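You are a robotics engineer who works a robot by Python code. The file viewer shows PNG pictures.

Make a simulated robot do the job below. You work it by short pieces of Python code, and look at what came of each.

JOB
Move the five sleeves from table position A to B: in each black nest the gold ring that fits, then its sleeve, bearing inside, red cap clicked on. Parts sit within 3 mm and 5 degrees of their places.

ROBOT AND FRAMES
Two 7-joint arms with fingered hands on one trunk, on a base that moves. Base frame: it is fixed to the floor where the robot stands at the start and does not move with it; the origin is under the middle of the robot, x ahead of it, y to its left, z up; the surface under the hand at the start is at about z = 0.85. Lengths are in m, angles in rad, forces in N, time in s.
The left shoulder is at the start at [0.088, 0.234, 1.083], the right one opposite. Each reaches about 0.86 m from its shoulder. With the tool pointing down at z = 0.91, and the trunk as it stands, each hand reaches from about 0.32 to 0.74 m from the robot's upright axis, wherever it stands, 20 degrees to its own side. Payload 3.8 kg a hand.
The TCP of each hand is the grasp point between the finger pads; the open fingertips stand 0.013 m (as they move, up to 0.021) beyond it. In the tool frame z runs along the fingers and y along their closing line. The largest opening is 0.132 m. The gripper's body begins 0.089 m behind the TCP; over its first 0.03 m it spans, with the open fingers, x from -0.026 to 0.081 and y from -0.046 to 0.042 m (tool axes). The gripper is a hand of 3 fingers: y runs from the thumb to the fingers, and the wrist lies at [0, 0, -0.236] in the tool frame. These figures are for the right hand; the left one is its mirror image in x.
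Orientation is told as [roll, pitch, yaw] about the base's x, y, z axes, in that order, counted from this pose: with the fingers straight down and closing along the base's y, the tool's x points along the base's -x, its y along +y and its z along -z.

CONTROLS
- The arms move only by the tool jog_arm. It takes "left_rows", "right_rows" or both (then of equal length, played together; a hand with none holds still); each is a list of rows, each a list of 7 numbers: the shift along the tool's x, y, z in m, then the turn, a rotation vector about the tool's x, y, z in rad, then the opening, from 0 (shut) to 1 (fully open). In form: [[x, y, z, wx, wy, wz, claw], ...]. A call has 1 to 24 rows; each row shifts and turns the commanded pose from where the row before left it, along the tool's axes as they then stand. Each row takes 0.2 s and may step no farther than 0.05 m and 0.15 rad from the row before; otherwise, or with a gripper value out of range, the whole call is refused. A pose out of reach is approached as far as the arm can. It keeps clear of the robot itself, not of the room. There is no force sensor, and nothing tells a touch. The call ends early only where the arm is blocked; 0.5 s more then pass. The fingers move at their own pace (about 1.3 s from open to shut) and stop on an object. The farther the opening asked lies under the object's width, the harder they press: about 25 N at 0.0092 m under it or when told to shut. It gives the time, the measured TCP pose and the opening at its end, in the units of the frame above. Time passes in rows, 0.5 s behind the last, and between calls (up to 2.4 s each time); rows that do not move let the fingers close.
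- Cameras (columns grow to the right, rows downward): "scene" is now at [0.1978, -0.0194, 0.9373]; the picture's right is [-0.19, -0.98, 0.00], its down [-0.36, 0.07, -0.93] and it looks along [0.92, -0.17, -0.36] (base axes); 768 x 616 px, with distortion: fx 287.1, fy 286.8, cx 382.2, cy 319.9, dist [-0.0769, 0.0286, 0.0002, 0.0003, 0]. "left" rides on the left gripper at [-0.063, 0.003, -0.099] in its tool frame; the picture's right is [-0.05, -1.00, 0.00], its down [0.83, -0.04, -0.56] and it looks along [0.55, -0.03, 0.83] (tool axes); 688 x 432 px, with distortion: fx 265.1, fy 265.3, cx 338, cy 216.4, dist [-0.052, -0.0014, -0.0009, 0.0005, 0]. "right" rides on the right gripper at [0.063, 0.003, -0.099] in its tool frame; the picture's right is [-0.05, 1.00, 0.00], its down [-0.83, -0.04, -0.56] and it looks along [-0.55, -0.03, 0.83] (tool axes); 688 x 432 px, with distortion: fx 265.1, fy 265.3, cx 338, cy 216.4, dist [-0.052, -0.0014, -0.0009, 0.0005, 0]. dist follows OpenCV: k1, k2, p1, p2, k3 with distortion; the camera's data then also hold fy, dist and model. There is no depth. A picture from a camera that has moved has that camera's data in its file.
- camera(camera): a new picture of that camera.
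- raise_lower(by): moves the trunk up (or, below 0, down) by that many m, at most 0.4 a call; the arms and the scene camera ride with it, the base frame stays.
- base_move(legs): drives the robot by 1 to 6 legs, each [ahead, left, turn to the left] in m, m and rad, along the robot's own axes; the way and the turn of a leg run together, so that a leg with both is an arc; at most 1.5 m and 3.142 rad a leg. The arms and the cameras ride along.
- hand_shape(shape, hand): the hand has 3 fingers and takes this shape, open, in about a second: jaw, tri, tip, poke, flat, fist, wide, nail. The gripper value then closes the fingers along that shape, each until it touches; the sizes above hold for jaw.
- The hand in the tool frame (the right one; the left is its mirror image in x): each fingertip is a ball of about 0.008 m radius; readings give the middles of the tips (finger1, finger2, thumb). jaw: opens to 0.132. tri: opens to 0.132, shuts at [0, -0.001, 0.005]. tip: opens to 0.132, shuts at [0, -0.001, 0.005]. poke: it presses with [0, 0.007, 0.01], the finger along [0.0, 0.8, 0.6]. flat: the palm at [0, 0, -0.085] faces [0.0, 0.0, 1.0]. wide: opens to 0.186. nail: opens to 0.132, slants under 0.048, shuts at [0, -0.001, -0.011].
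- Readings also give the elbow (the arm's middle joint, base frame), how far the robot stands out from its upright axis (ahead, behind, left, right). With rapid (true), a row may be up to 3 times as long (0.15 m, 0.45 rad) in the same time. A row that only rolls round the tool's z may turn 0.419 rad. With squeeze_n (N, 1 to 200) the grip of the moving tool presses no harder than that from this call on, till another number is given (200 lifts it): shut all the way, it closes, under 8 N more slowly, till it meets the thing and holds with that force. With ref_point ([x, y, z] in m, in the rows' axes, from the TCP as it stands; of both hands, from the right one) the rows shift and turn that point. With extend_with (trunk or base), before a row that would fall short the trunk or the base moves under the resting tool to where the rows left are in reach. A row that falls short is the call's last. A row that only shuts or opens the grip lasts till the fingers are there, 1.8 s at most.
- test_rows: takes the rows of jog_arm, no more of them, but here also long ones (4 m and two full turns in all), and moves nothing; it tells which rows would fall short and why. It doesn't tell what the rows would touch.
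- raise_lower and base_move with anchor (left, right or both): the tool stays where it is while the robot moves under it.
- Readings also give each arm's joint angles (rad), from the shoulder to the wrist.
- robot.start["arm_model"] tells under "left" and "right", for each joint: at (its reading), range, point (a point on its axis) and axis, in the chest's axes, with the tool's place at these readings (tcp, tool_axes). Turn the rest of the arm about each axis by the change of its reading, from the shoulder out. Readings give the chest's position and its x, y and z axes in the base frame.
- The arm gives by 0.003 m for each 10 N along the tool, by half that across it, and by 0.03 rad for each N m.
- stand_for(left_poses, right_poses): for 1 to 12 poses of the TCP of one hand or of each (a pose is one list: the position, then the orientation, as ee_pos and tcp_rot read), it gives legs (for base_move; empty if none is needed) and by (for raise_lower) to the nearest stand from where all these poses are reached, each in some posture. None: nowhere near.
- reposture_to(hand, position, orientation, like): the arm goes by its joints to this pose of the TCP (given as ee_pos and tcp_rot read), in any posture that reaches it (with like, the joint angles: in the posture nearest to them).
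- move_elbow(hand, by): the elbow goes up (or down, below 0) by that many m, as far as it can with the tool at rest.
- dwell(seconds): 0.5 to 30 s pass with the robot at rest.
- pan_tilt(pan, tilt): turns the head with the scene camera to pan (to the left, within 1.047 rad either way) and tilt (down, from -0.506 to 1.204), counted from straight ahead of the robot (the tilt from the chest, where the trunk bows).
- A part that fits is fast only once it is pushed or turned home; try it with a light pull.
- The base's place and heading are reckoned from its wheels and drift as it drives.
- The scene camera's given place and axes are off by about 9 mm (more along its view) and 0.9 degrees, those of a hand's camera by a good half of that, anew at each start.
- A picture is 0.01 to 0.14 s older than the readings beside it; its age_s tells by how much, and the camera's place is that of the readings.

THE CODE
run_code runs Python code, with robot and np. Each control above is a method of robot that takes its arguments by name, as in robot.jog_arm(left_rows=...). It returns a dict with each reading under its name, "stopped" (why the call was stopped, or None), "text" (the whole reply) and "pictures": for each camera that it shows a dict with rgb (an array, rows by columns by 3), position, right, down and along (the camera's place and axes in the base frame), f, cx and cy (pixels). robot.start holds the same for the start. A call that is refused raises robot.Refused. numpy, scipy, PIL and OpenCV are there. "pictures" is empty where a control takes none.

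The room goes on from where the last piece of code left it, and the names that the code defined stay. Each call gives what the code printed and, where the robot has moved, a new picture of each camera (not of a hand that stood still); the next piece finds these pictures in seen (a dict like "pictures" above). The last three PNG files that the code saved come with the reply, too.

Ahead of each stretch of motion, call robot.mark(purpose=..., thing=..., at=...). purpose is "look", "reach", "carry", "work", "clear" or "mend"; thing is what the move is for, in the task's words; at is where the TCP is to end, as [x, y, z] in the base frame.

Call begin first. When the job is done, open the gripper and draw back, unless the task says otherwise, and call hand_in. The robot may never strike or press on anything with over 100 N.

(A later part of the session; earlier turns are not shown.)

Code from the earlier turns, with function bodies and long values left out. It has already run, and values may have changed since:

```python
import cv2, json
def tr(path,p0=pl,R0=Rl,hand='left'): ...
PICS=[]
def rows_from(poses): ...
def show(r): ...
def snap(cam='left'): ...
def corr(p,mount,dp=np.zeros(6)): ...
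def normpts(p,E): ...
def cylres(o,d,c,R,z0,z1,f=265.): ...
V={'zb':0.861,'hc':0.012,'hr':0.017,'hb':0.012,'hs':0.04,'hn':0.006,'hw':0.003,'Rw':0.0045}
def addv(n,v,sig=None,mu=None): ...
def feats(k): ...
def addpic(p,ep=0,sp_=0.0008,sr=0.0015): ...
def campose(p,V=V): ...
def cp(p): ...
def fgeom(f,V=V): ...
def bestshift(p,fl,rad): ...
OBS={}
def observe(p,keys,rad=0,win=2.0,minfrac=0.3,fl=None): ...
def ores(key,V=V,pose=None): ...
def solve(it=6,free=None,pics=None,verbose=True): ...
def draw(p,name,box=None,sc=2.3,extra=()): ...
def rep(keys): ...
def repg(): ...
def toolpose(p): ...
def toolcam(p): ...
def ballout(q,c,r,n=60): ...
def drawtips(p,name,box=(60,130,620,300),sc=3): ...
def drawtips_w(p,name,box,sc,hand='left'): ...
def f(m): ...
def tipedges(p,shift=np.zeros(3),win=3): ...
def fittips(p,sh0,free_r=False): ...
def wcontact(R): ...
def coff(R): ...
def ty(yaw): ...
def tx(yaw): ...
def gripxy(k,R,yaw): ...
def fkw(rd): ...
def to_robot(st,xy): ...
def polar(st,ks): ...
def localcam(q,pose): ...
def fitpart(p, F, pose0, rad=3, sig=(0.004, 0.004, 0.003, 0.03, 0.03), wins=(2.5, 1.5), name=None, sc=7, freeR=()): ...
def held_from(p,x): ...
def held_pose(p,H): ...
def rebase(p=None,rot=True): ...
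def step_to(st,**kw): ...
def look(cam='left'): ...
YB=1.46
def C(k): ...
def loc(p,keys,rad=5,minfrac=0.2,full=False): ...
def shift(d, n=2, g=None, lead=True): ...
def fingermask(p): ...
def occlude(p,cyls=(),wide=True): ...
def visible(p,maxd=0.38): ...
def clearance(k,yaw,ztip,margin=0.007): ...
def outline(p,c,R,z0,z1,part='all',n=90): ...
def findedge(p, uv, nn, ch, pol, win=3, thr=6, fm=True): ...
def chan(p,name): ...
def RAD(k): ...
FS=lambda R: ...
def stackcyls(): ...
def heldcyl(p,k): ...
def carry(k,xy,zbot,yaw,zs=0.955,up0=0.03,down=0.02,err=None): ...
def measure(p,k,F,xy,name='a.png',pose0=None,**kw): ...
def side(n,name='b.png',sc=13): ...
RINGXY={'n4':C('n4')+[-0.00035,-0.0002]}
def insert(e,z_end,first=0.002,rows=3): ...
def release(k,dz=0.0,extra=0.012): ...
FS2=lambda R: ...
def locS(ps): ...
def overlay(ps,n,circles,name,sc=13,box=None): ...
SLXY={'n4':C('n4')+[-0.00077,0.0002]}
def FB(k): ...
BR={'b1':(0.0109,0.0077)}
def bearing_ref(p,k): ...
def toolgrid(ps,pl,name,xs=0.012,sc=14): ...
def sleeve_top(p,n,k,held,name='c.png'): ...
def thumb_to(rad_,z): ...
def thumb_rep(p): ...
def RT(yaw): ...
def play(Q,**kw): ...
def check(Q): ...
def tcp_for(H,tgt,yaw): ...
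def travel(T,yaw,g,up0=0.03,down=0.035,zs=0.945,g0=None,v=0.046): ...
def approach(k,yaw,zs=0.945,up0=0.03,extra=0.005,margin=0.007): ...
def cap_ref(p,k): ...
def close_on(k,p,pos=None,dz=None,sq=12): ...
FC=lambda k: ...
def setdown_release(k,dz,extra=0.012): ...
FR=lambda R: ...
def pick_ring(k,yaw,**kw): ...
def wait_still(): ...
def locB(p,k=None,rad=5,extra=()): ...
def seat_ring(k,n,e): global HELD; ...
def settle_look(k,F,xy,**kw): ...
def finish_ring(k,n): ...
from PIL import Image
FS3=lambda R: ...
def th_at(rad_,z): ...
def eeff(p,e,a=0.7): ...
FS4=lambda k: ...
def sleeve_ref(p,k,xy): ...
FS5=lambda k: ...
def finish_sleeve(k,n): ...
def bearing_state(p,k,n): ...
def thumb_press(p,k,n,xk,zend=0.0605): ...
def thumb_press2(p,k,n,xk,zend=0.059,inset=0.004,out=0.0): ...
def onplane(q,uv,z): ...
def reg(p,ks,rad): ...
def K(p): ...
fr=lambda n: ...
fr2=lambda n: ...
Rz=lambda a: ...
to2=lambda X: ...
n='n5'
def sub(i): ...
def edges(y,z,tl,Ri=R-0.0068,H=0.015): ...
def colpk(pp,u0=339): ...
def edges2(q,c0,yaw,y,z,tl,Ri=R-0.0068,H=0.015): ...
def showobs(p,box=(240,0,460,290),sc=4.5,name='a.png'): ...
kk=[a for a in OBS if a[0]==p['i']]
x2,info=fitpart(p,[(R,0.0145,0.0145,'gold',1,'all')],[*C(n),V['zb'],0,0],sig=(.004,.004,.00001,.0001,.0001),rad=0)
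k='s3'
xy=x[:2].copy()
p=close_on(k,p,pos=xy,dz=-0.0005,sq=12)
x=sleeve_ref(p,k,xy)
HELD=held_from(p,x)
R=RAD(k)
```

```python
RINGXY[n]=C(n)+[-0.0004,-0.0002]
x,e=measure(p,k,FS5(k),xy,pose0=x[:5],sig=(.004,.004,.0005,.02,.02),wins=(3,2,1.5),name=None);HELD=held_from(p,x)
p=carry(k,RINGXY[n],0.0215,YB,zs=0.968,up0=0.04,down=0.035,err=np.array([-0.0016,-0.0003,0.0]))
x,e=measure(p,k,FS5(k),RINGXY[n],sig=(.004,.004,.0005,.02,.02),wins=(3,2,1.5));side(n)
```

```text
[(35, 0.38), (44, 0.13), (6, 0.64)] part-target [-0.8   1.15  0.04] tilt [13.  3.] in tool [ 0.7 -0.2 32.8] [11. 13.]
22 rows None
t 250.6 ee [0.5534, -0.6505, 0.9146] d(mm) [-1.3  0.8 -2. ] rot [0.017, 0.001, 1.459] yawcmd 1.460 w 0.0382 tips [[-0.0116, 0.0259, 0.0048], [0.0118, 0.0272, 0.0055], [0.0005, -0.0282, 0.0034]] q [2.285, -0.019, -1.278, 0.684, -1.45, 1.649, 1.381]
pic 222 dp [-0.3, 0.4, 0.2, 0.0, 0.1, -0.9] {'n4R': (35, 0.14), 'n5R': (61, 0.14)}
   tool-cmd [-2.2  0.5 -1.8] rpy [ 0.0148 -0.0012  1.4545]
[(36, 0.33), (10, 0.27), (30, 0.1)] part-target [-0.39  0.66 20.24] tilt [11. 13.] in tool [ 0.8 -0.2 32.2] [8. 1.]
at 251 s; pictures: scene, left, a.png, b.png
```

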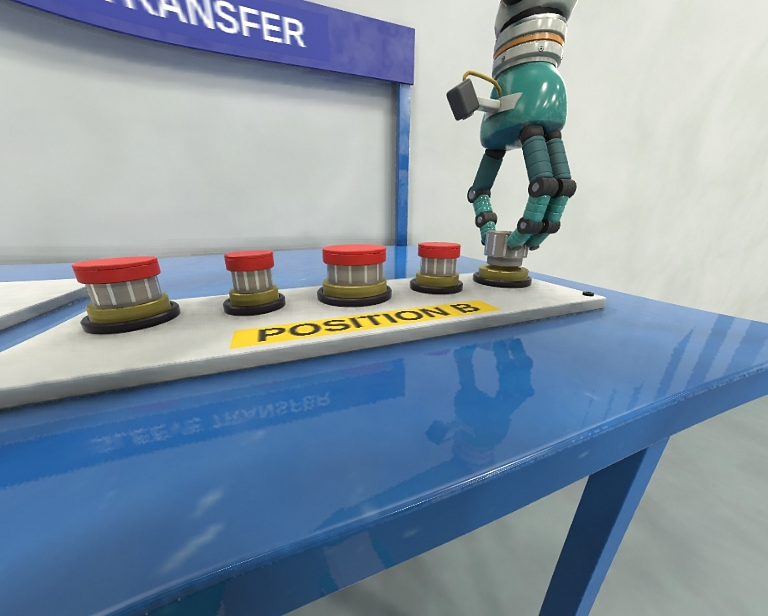

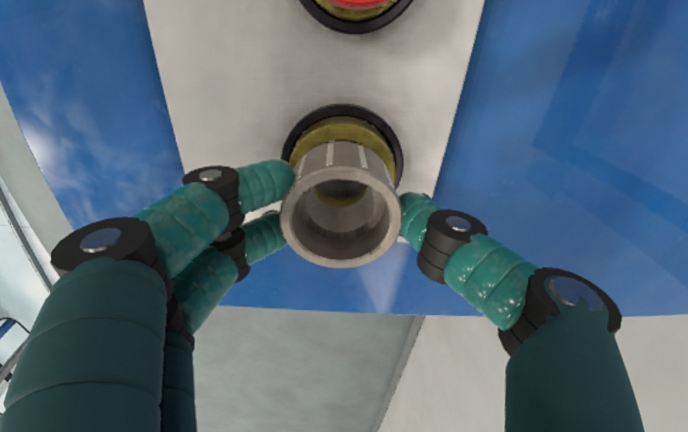

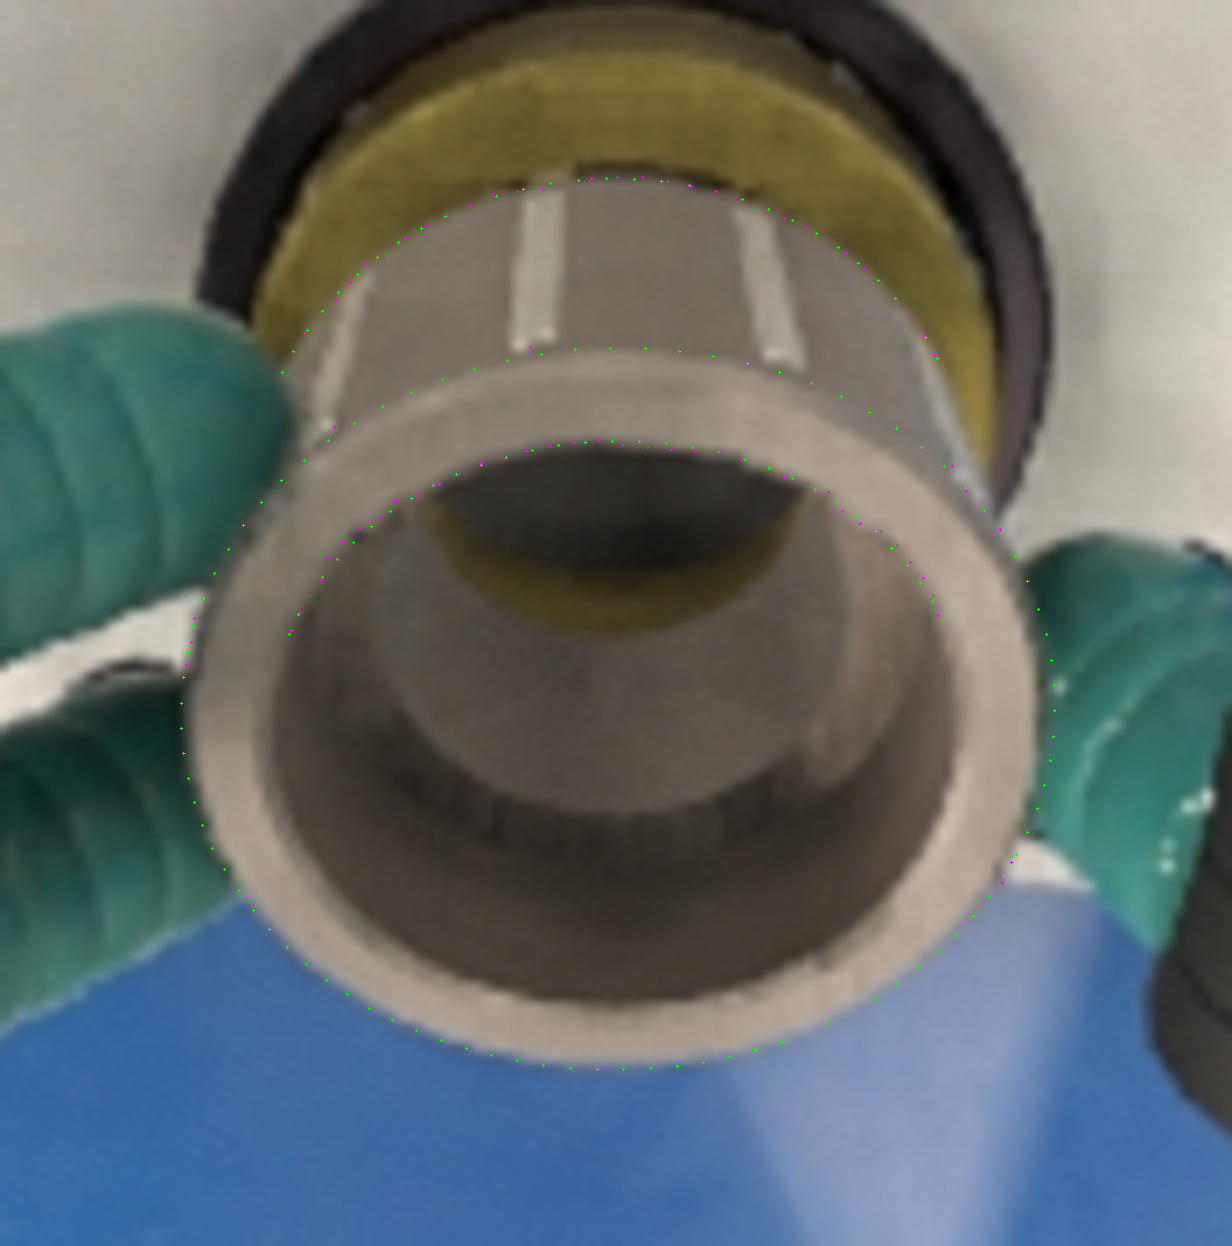

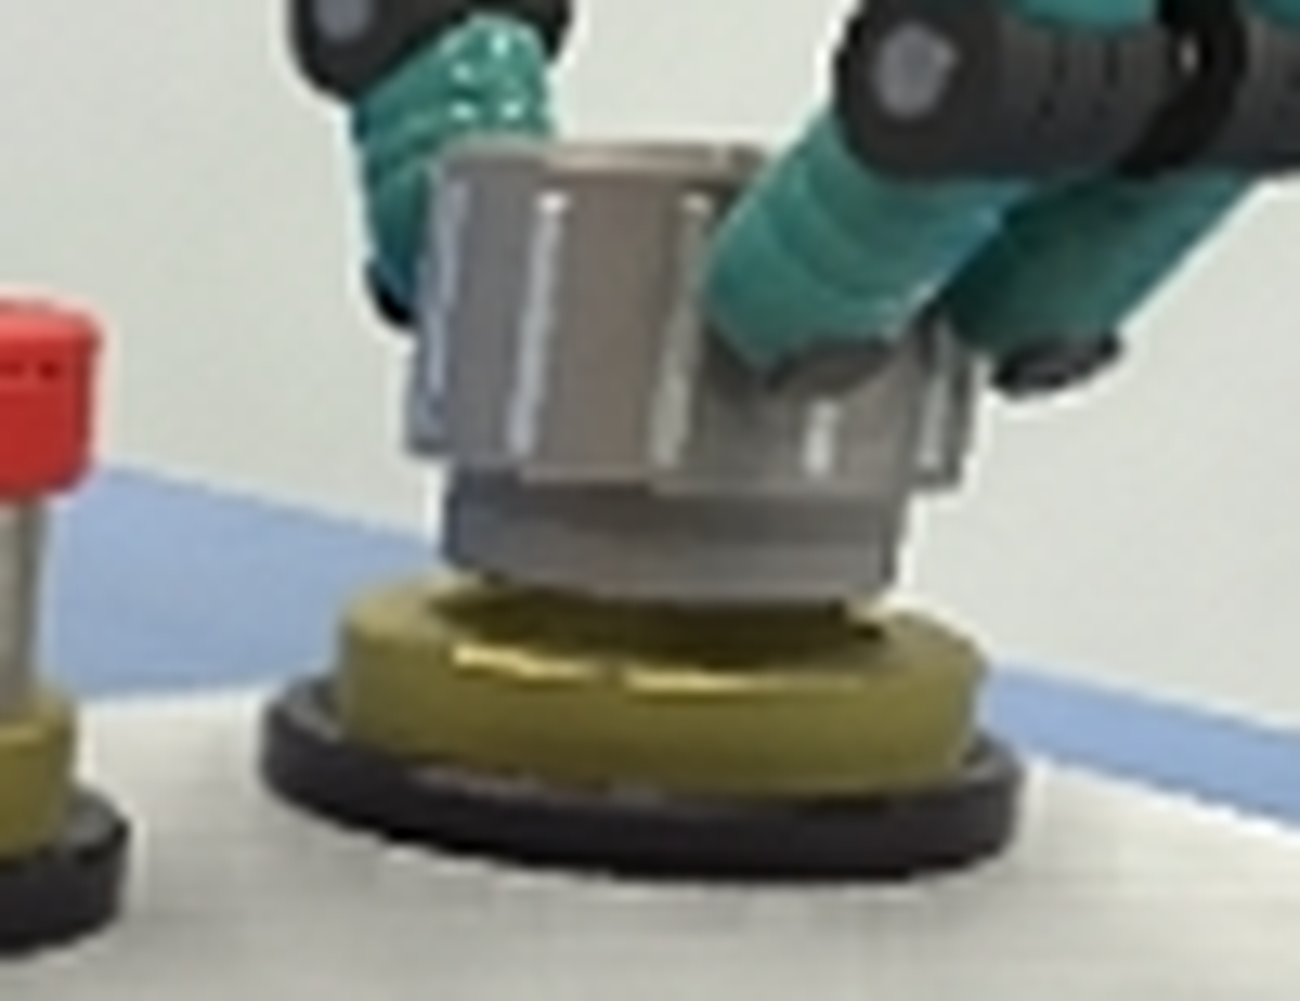

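```python
e2=e.copy();e2[1]+=0.0003
r=insert(e2,0.0055,first=0.0015,rows=3)
p=look();locB(p,k);x,e=measure(p,k,FS5(k),RINGXY[n],sig=(.004,.004,.002,.02,.02),wins=(3,2,1.5));side(n)
```

```text
t 251.9 ee [0.5532, -0.6523, 0.901] d(mm) [-1.9 -0.1 -0.9] rot [0.017, 0.001, 1.459] yawcmd 1.460 w 0.0389 tips [[-0.0116, 0.0259, 0.0048], [0.0118, 0.0272, 0.0055], [0.0005, -0.0282, 0.0034]] q [2.264, -0.028, -1.29, 0.682, -1.459, 1.628, 1.381]
pic 224 dp [-1.1, -0.5, -0.6, -0.2, 0.5, -0.5] {'n4R': (31, 0.14), 'n5R': (56, 0.17)}
   tool-cmd [-2.4  0.2 -0.2] rpy [ 0.0176 -0.0002  1.455 ]
[(36, 0.37), (13, 0.22), (30, 0.19)] part-target [-0.33 -0.28  7.36] tilt [16. 21.] in tool [ 0.5 -0.2 32. ] [13. -5.]
at 252 s; pictures: scene, left, a.png, b.png
```

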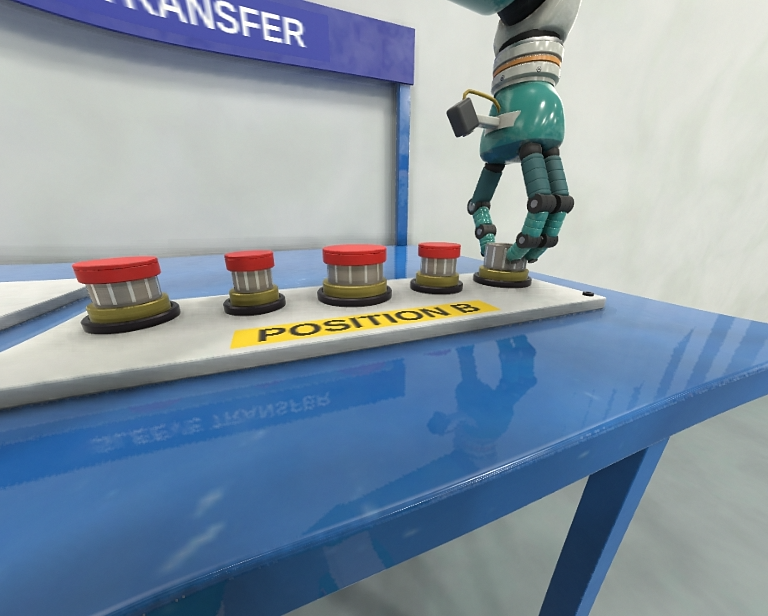

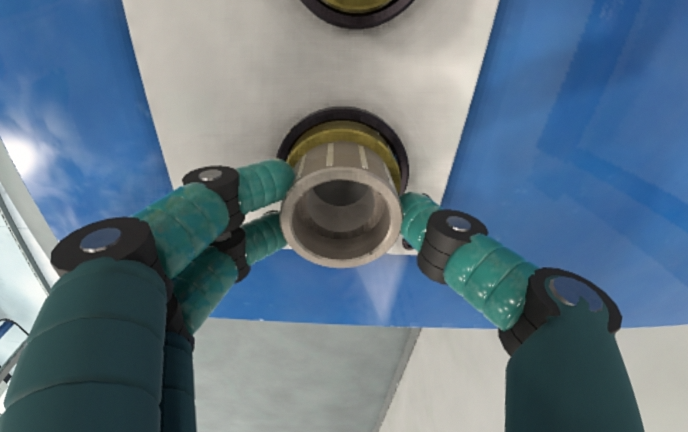

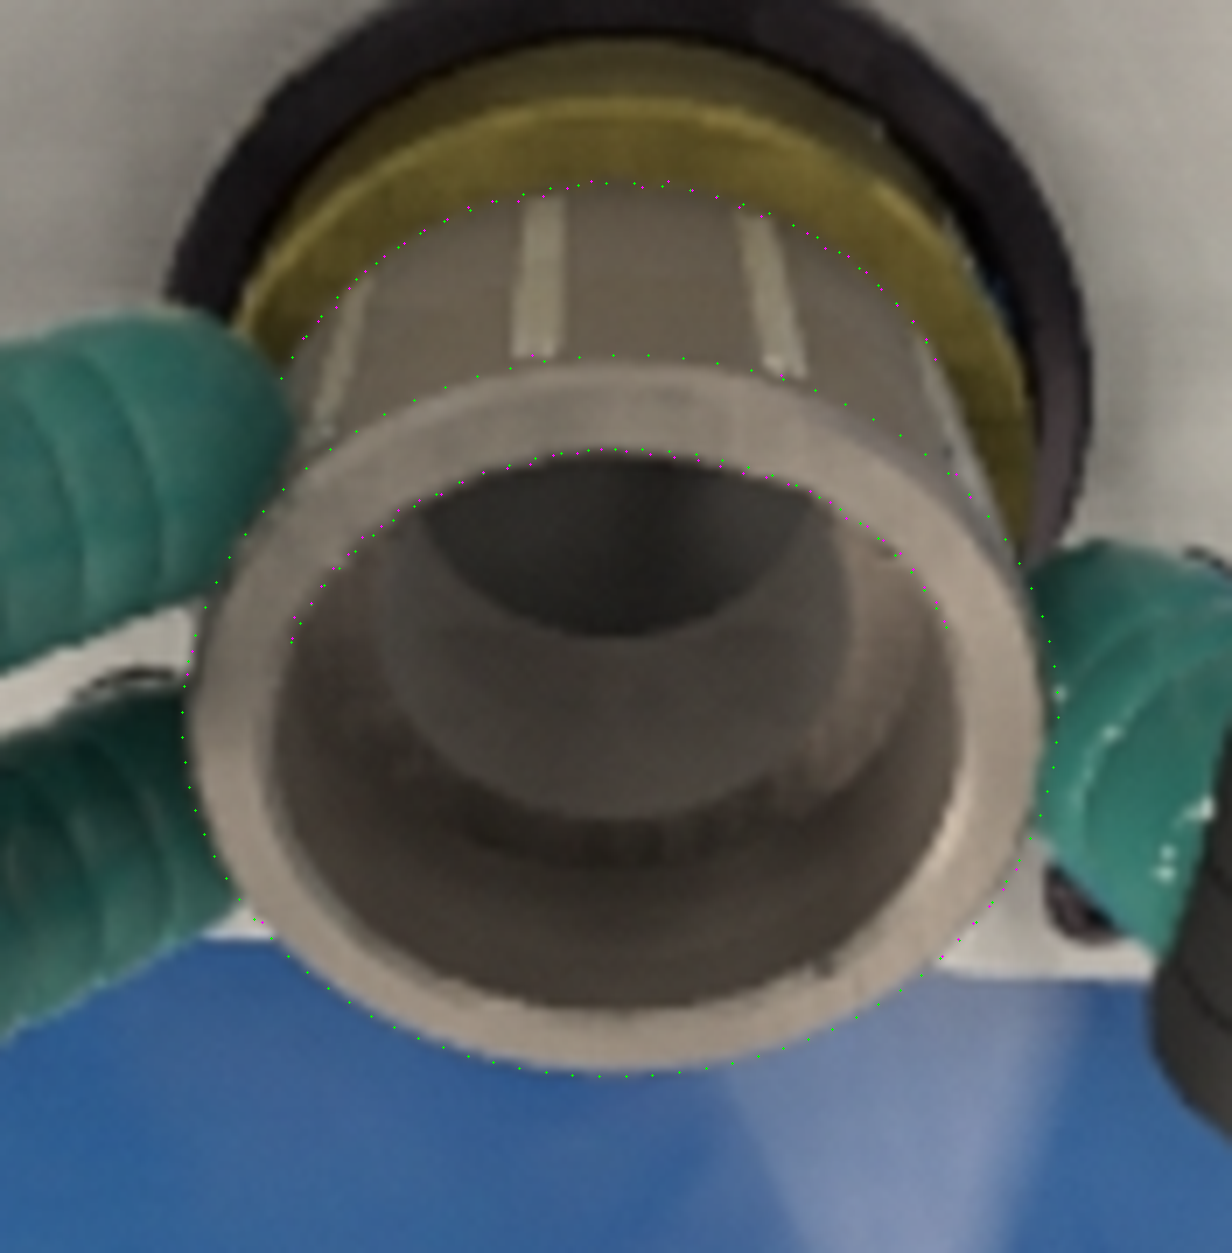

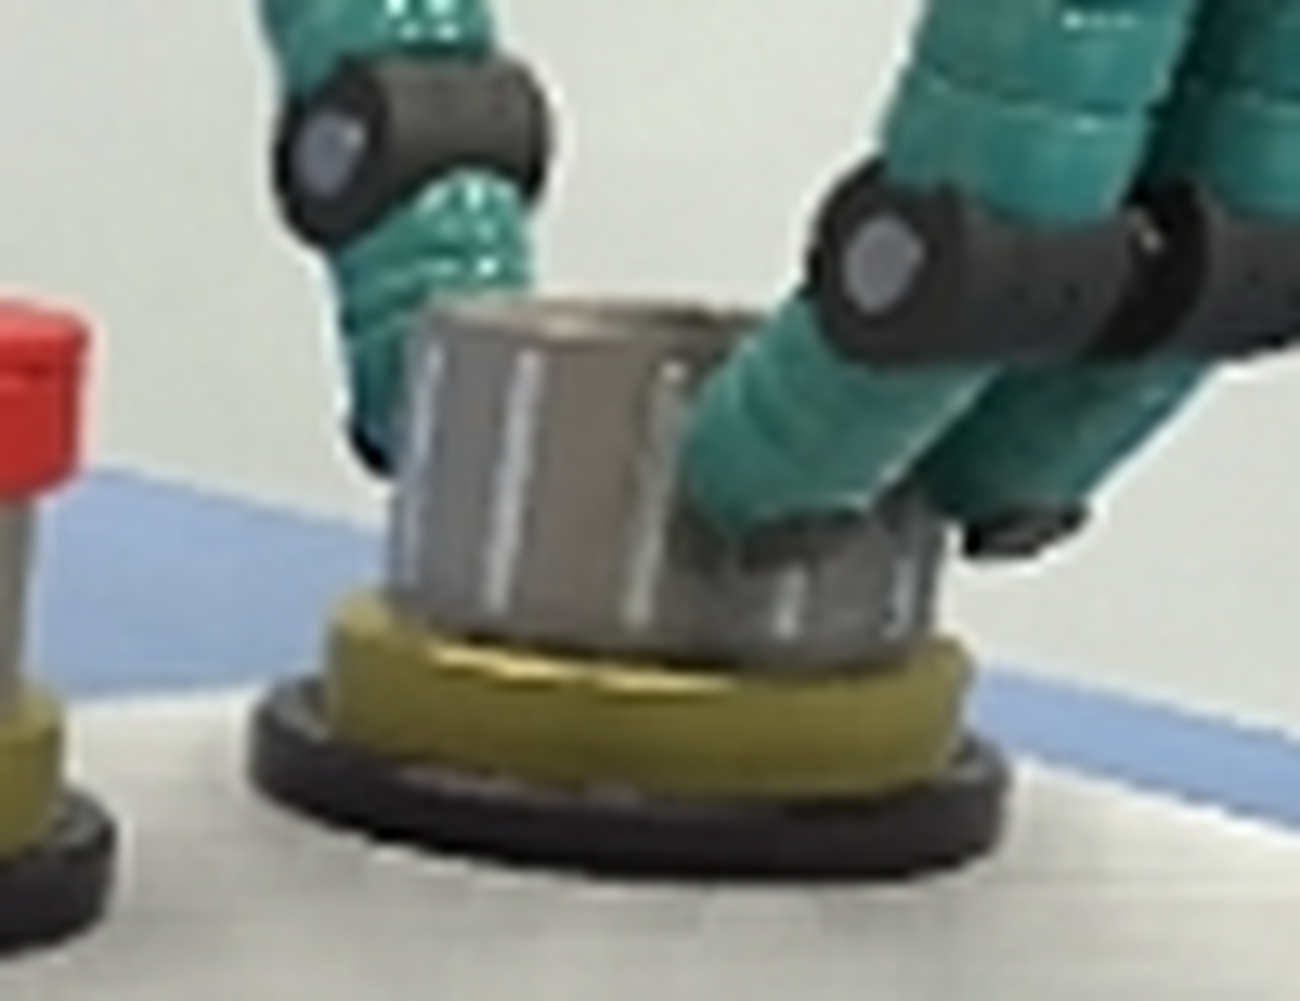

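```python
p=finish_sleeve(k,n);side(n)
print(BR)
```

```text
t 253.1 ee [0.553, -0.6527, 0.9011] d(mm) [-2.1 -0.5 -0.8] rot [0.017, 0.001, 1.459] yawcmd 1.460 w 0.057 tips [[-0.012, 0.0362, 0.0048], [0.0119, 0.0352, 0.0052], [-0.0001, -0.0376, 0.0041]] q [2.264, -0.03, -1.288, 0.682, -1.459, 1.628, 1.381]
pic 227 dp [-1.1, -0.5, -0.6, -0.2, 0.5, -0.0] {'n4R': (30, 0.13), 'n5R': (71, 0.19), 'wBfrw': (34, 0.16)}
   tool-cmd [-2.6 -0.3 -0. ] rpy [0.0178 0.0003 1.4553]
[-0.27 -0.82  6.2 ] [(78, 0.21)]
[-0.08 -0.9   6.2 ] [(31, 0.32), (39, 0.23)]
[-0.09 -0.93  6.2 ] [(29, 0.33), (39, 0.22), (27, 0.23)]
{'b1': (np.float64(0.010957828653712625), np.float64(0.007942728718126691)), 'b3': (np.float64(0.017449794981283007), np.float64(0.012657292064622003)), 'b4': (np.float64(0.01314841889468507), np.float64(0.009525365583076522)), 'b5': (np.float64(0.00879758577853638), np.float64(0.0063937594453313375))}
at 253 s; pictures: scene, left, a.png, b.png
```

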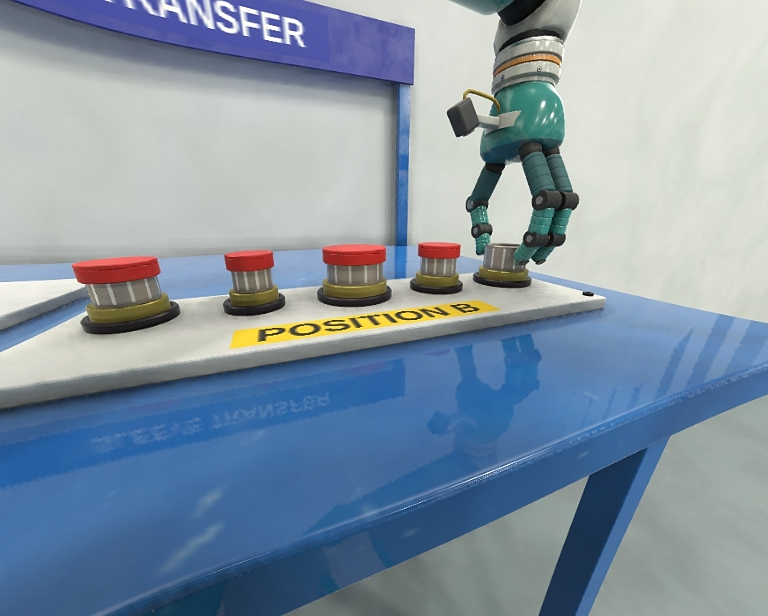

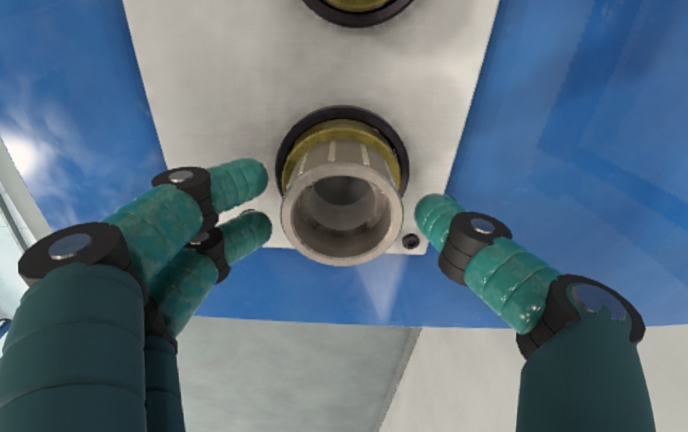

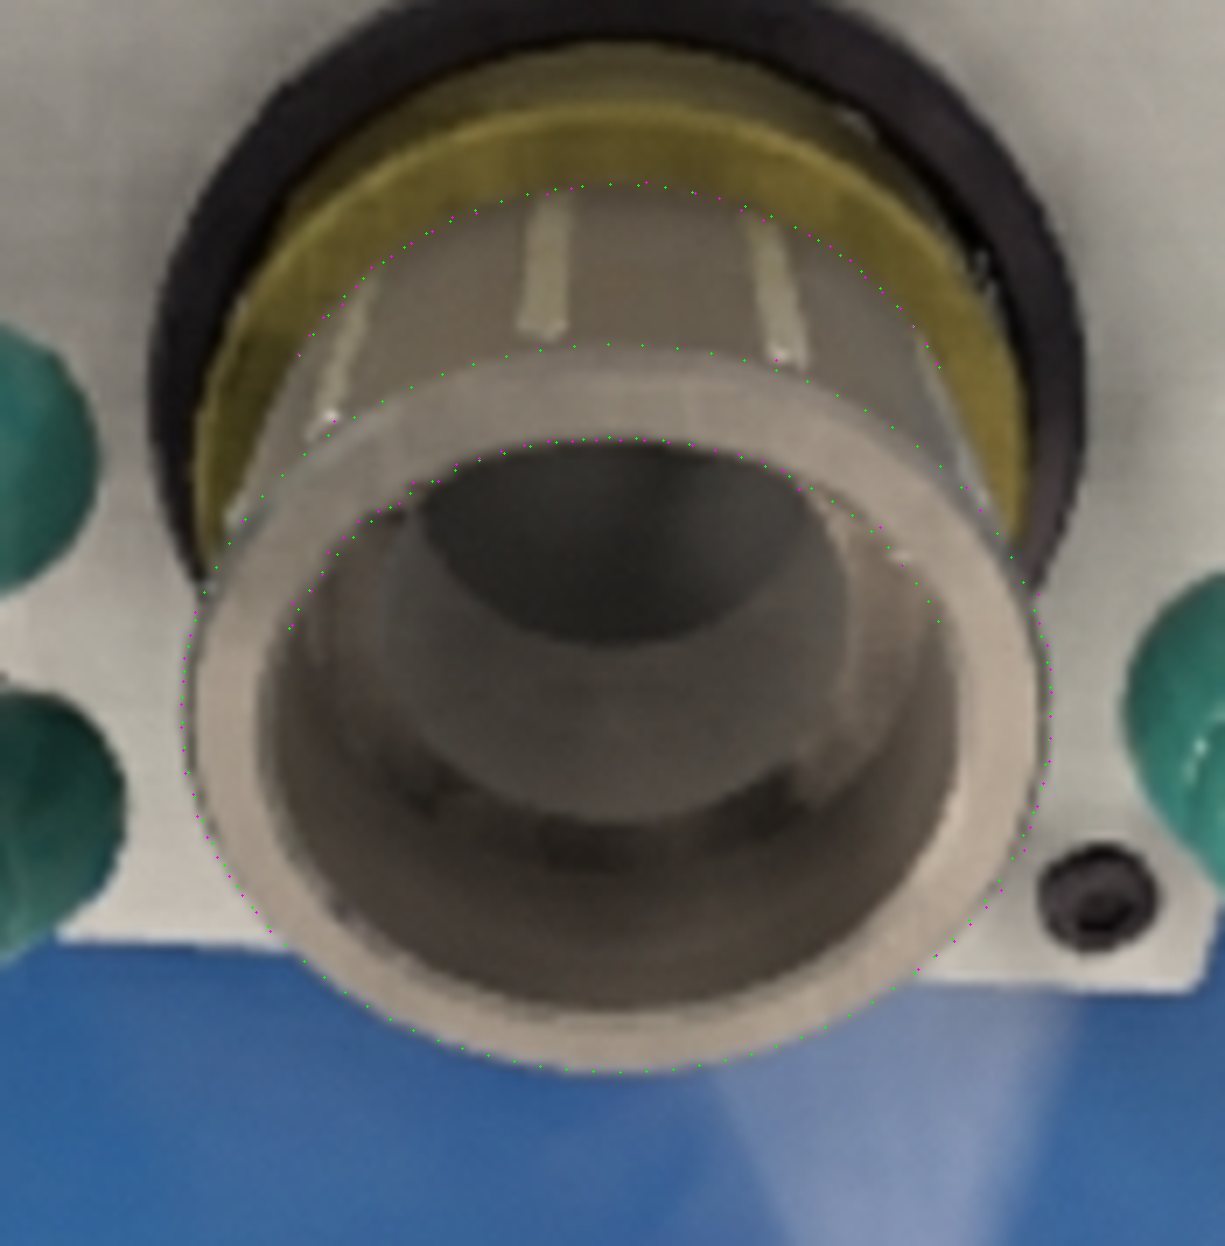

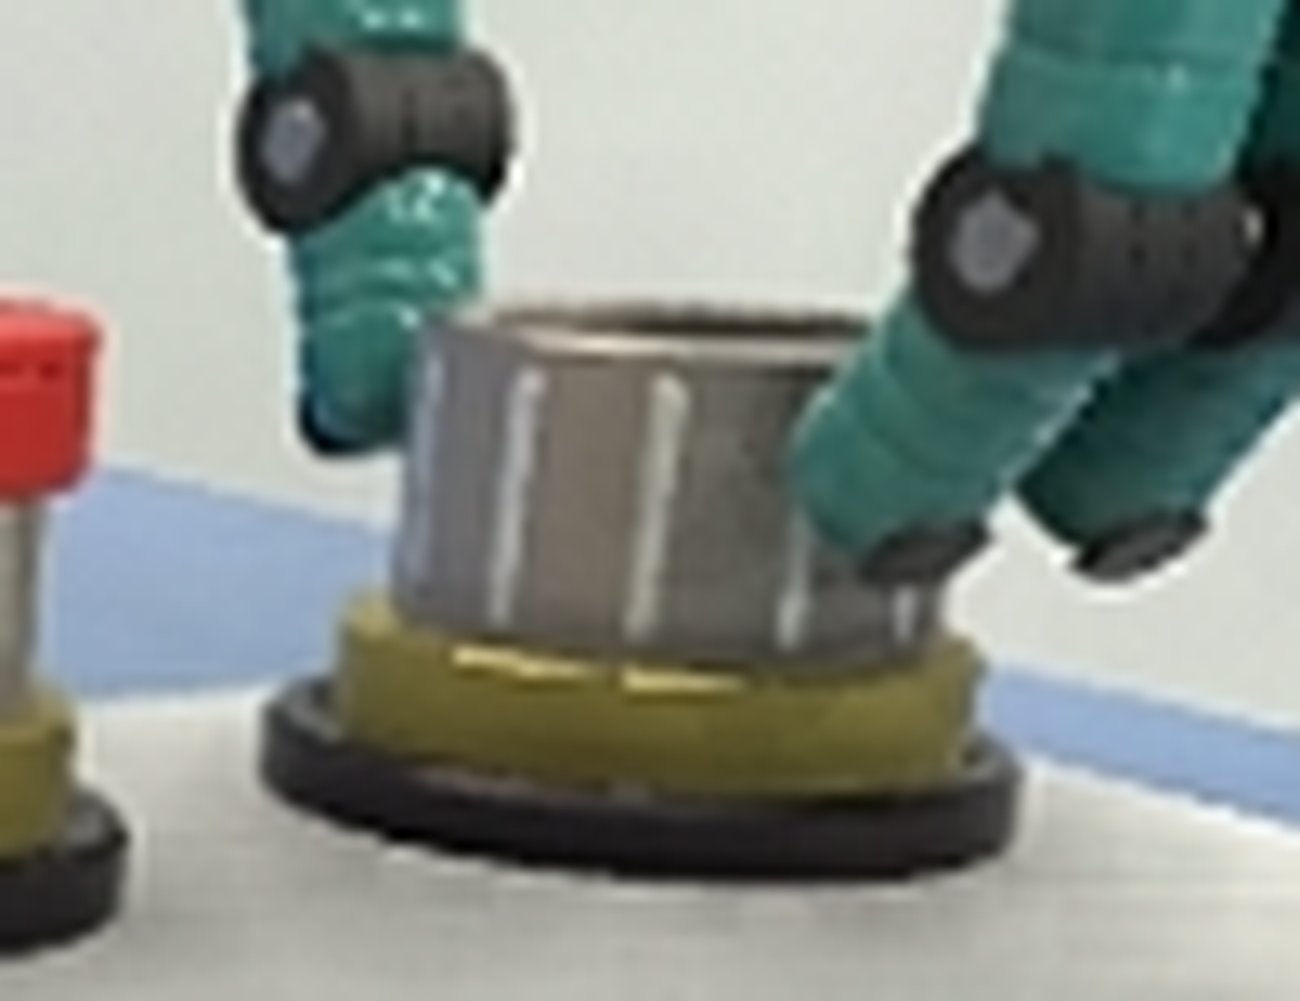

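```python
BR['b2']=(0.01535,0.01115)
k='b2';R=RAD(k)
p=approach(k,0.9,up0=0.036,extra=0.001,zs=0.955)
x=bearing_ref(p,k)
x_,e_=measure(p,k,FB(k),C(k),pose0=x[:5],sig=(.004,.004,.00005,.0005,.0005),rad=1)
```

```text
clearance (0.0107, 'c3')
25 rows None
t 259.0 ee [0.8318, 0.1799, 0.8778] d(mm) [-2.2 -2.4 -0.6] rot [0.019, 0.003, 0.898] yawcmd 0.900 w 0.0493 tips [[-0.0114, 0.0333, 0.0053], [0.0121, 0.0324, 0.0046], [-0.0002, -0.0334, 0.0042]] q [1.611, 1.545, -1.175, 0.728, -1.424, 1.599, -0.787]
pic 229 dp [0.3, 0.6, 1.1, 0.0, 0.2, 0.9] {'b2R': (120, 0.2), 'b2i': (120, 0.23), 'wAflw': (56, 0.1)}
   tool-cmd [-2.6 -1.3 -1.1] rpy [0.0189 0.0007 0.8987]
part in tool [-2.1 -1.4 14.8] tool above board 14.9
bearing [833.61 182.07 862.37   0.03   0.01  15.29  11.07] [(100, 0.12), (100, 0.11)]
[(100, 0.12), (100, 0.11)] part-target [0.05 0.13 0.  ] tilt [0. 0.] in tool [-2.2 -1.3 14.8] [ 1. 19.]
at 259 s; pictures: scene, left, a.png
```

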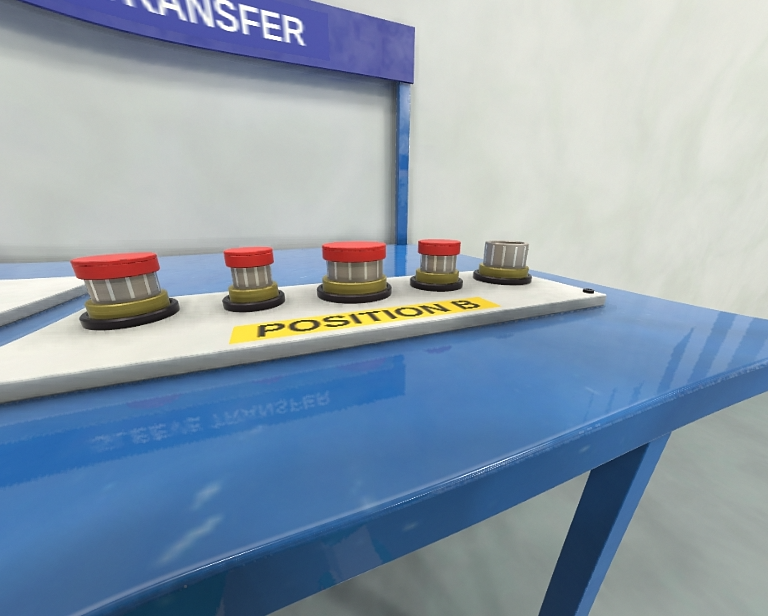

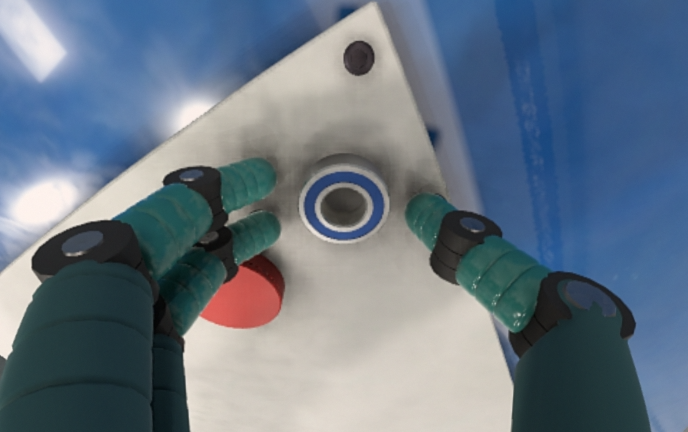

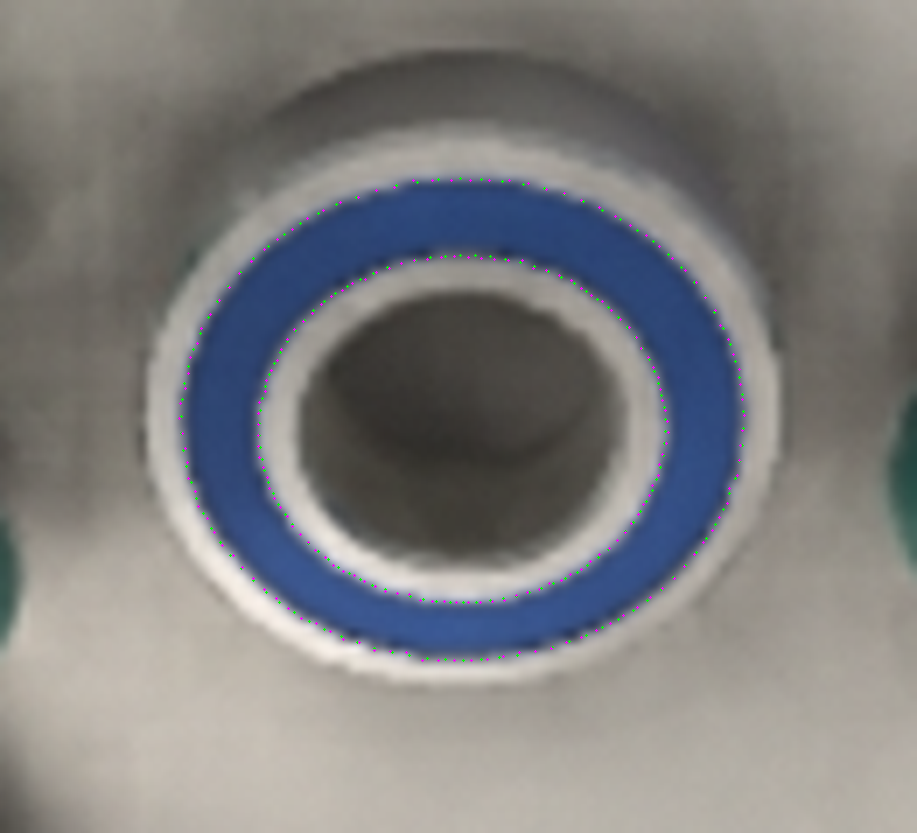

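```python
xy=x[:2].copy()
p=close_on(k,p,pos=xy,dz=0.0,sq=8)
x,e=measure(p,k,FB(k),xy,pose0=[*xy,V['zb'],0,0],sig=(.004,.004,.003,.08,.08));HELD=held_from(p,x);print(HELD)
```

```text
correction [3.  0.5 0. ]
t 260.6 ee [0.8346, 0.1822, 0.8768] d(mm) [-2.4 -0.6 -1.6] rot [0.019, 0.003, 0.898] yawcmd 0.900 w 0.0299 tips [[-0.0127, 0.0211, 0.0055], [0.012, 0.0222, 0.0052], [-0.0002, -0.0228, 0.0045]] q [1.623, 1.522, -1.176, 0.684, -1.436, 1.604, -0.808]
expected width 0.0280
pic 230 dp [1.0, 0.8, -0.5, 0.3, -0.3, 0.0] {'wAflw': (56, 0.1)}
   tool-cmd [-2.3 -0.5 -1.4] rpy [ 0.019  -0.0003  0.8965]
tool above board 14.6
[(83, 0.11), (100, 0.1)] part-target [0.21 0.15 0.13] tilt [ 5. -7.] in tool [ 0.6  0.4 14.5] [ 8. 22.]
(array([0.0006, 0.0004, 0.0145]), array([ 0.0077,  0.0215, -0.9997]))
at 261 s; pictures: scene, left, a.png
```

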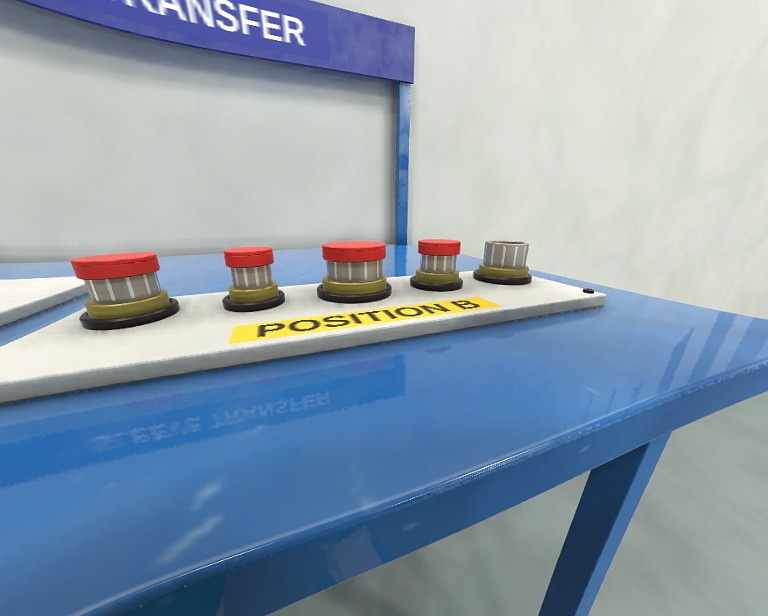

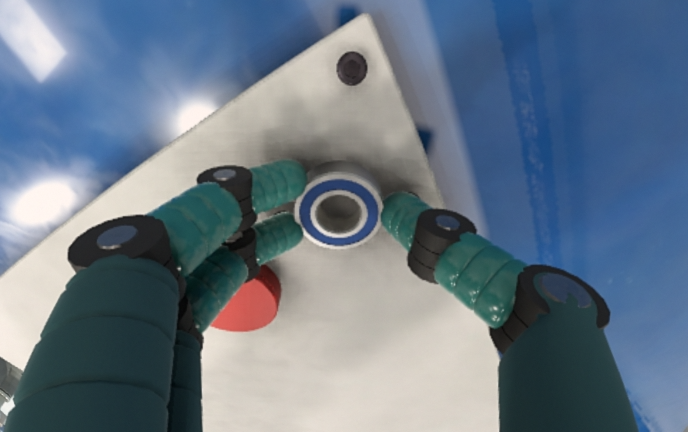

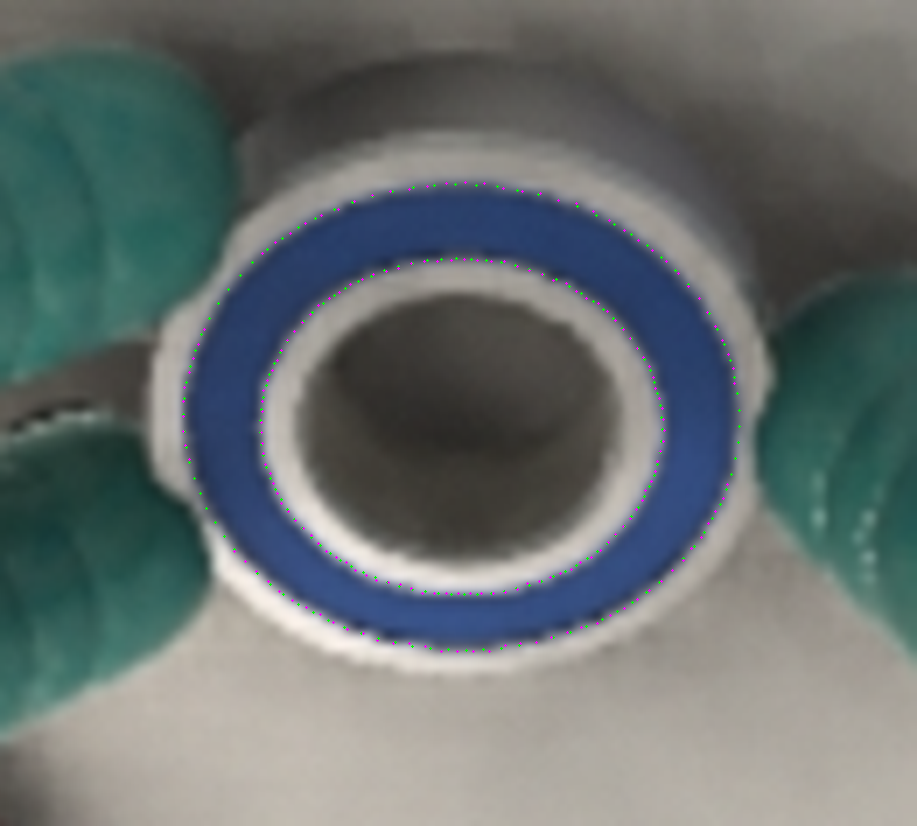

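```python
p=carry(k,SLXY[n],0.0465,YB,zs=0.952,up0=0.03,down=0.016,err=np.array([-0.002,0.0003,-0.0008]))
x,e=measure(p,k,FB(k),SLXY[n],sig=(.004,.004,.003,.08,.08));side(n)
```

```text
25 rows None
t 266.5 ee [0.5547, -0.6534, 0.9239] d(mm) [-1.  -0.7 -0.2] rot [0.018, -0.002, 1.456] yawcmd 1.460 w 0.0296 tips [[-0.0127, 0.0211, 0.0055], [0.0123, 0.0211, 0.0048], [0.0005, -0.0232, 0.0028]] q [2.309, -0.04, -1.255, 0.625, -1.457, 1.676, 1.353]
pic 231 dp [-1.0, 0.4, -0.9, 0.1, 0.5, -0.6] {'n4R': (33, 0.12), 'n5R': (67, 0.16)}
   tool-cmd [-1.6 -0.5 -0.9] rpy [ 0.0182 -0.005   1.4553]
[(75, 0.1), (100, 0.11)] part-target [ 0.71 -0.51 46.68] tilt [ 37. -12.] in tool [ 0.4  0.2 14.2] [33. 26.]
at 267 s; pictures: scene, left, a.png, b.png
```

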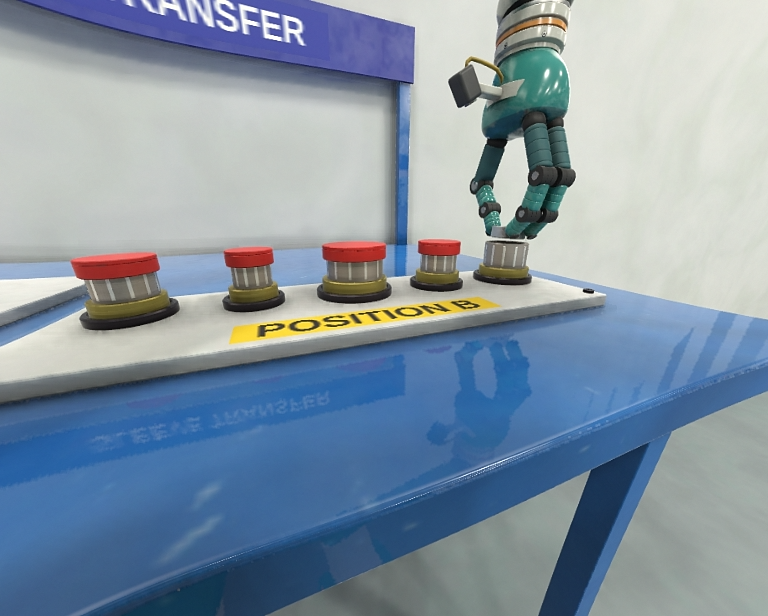

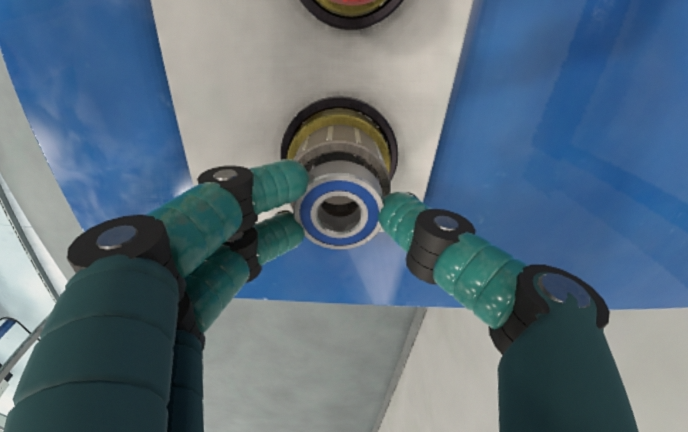

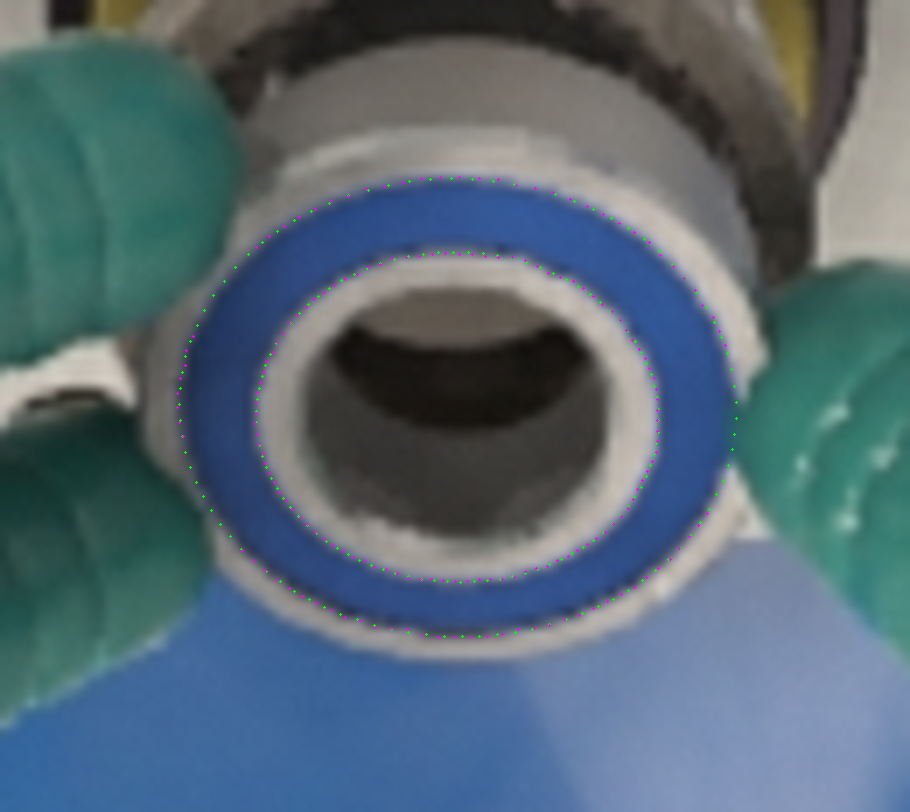

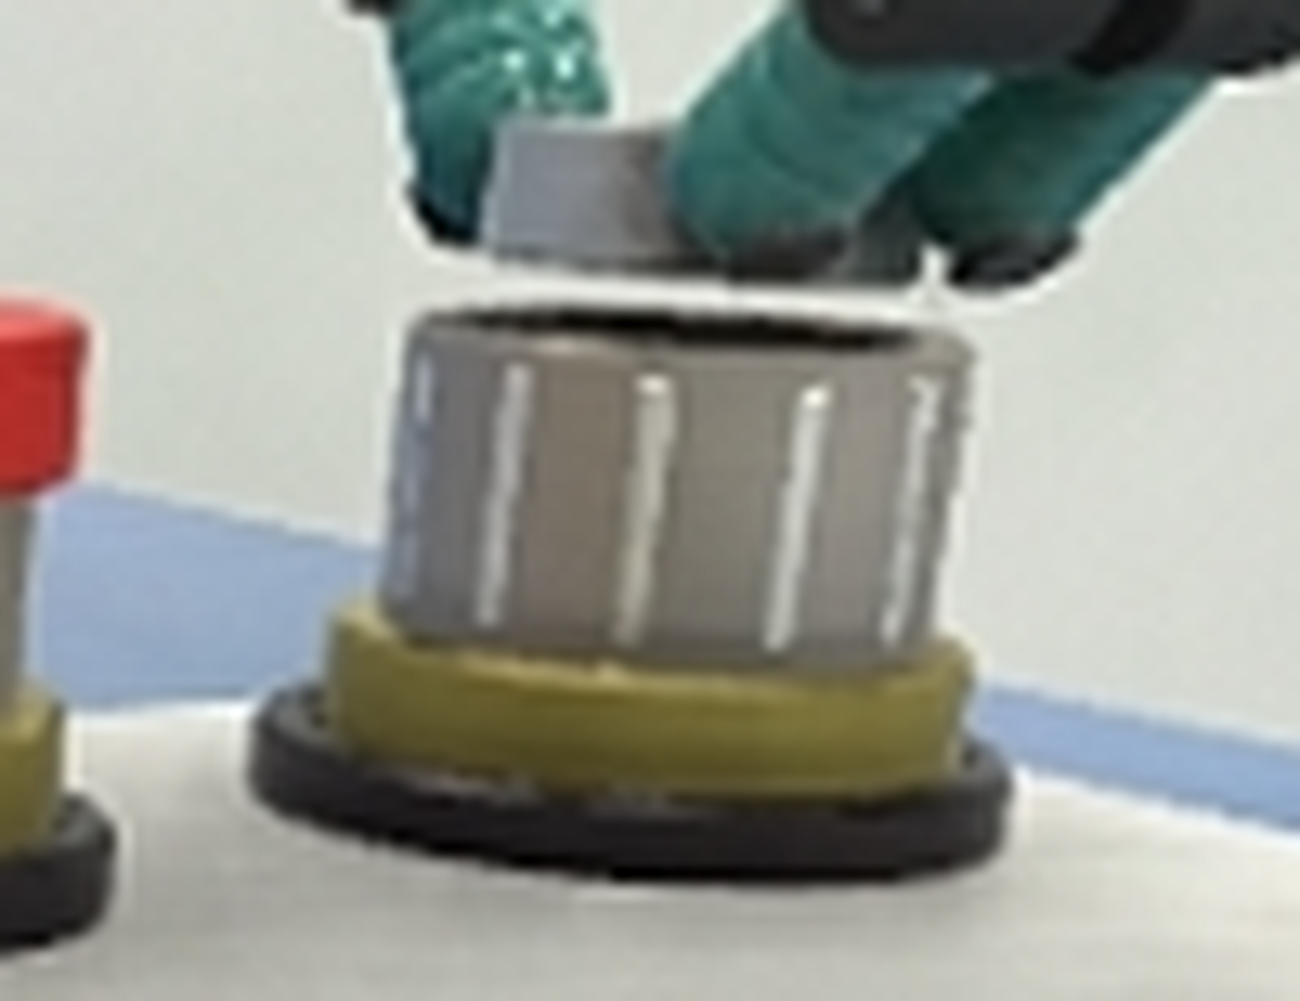

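```python
r=play(shift([-0.0002,0.0,-0.0042],2))
p=look();locB(p,k);x,e=measure(p,k,FB(k),SLXY[n],sig=(.004,.004,.003,.08,.08));side(n)
```

```text
t 267.2 ee [0.5535, -0.6535, 0.9196] d(mm) [-2.  -0.8 -0.3] rot [0.018, -0.002, 1.456] yawcmd 1.460 w 0.0296 tips [[-0.0127, 0.0211, 0.0055], [0.0123, 0.0211, 0.0048], [0.0005, -0.0232, 0.0028]] q [2.3, -0.037, -1.258, 0.642, -1.461, 1.669, 1.361]
pic 233 dp [-0.7, 0.9, 0.4, 0.3, 0.3, -0.9] {'n4R': (33, 0.12), 'n5R': (64, 0.2)}
   tool-cmd [-2.4 -0.3 -1.1] rpy [ 0.0168 -0.006   1.4561]
[(76, 0.09), (100, 0.11)] part-target [-0.25 -0.35 42.25] tilt [ 38. -14.] in tool [ 0.4  0.2 14.2] [33. 26.]
at 267 s; pictures: scene, left, a.png, b.png
```

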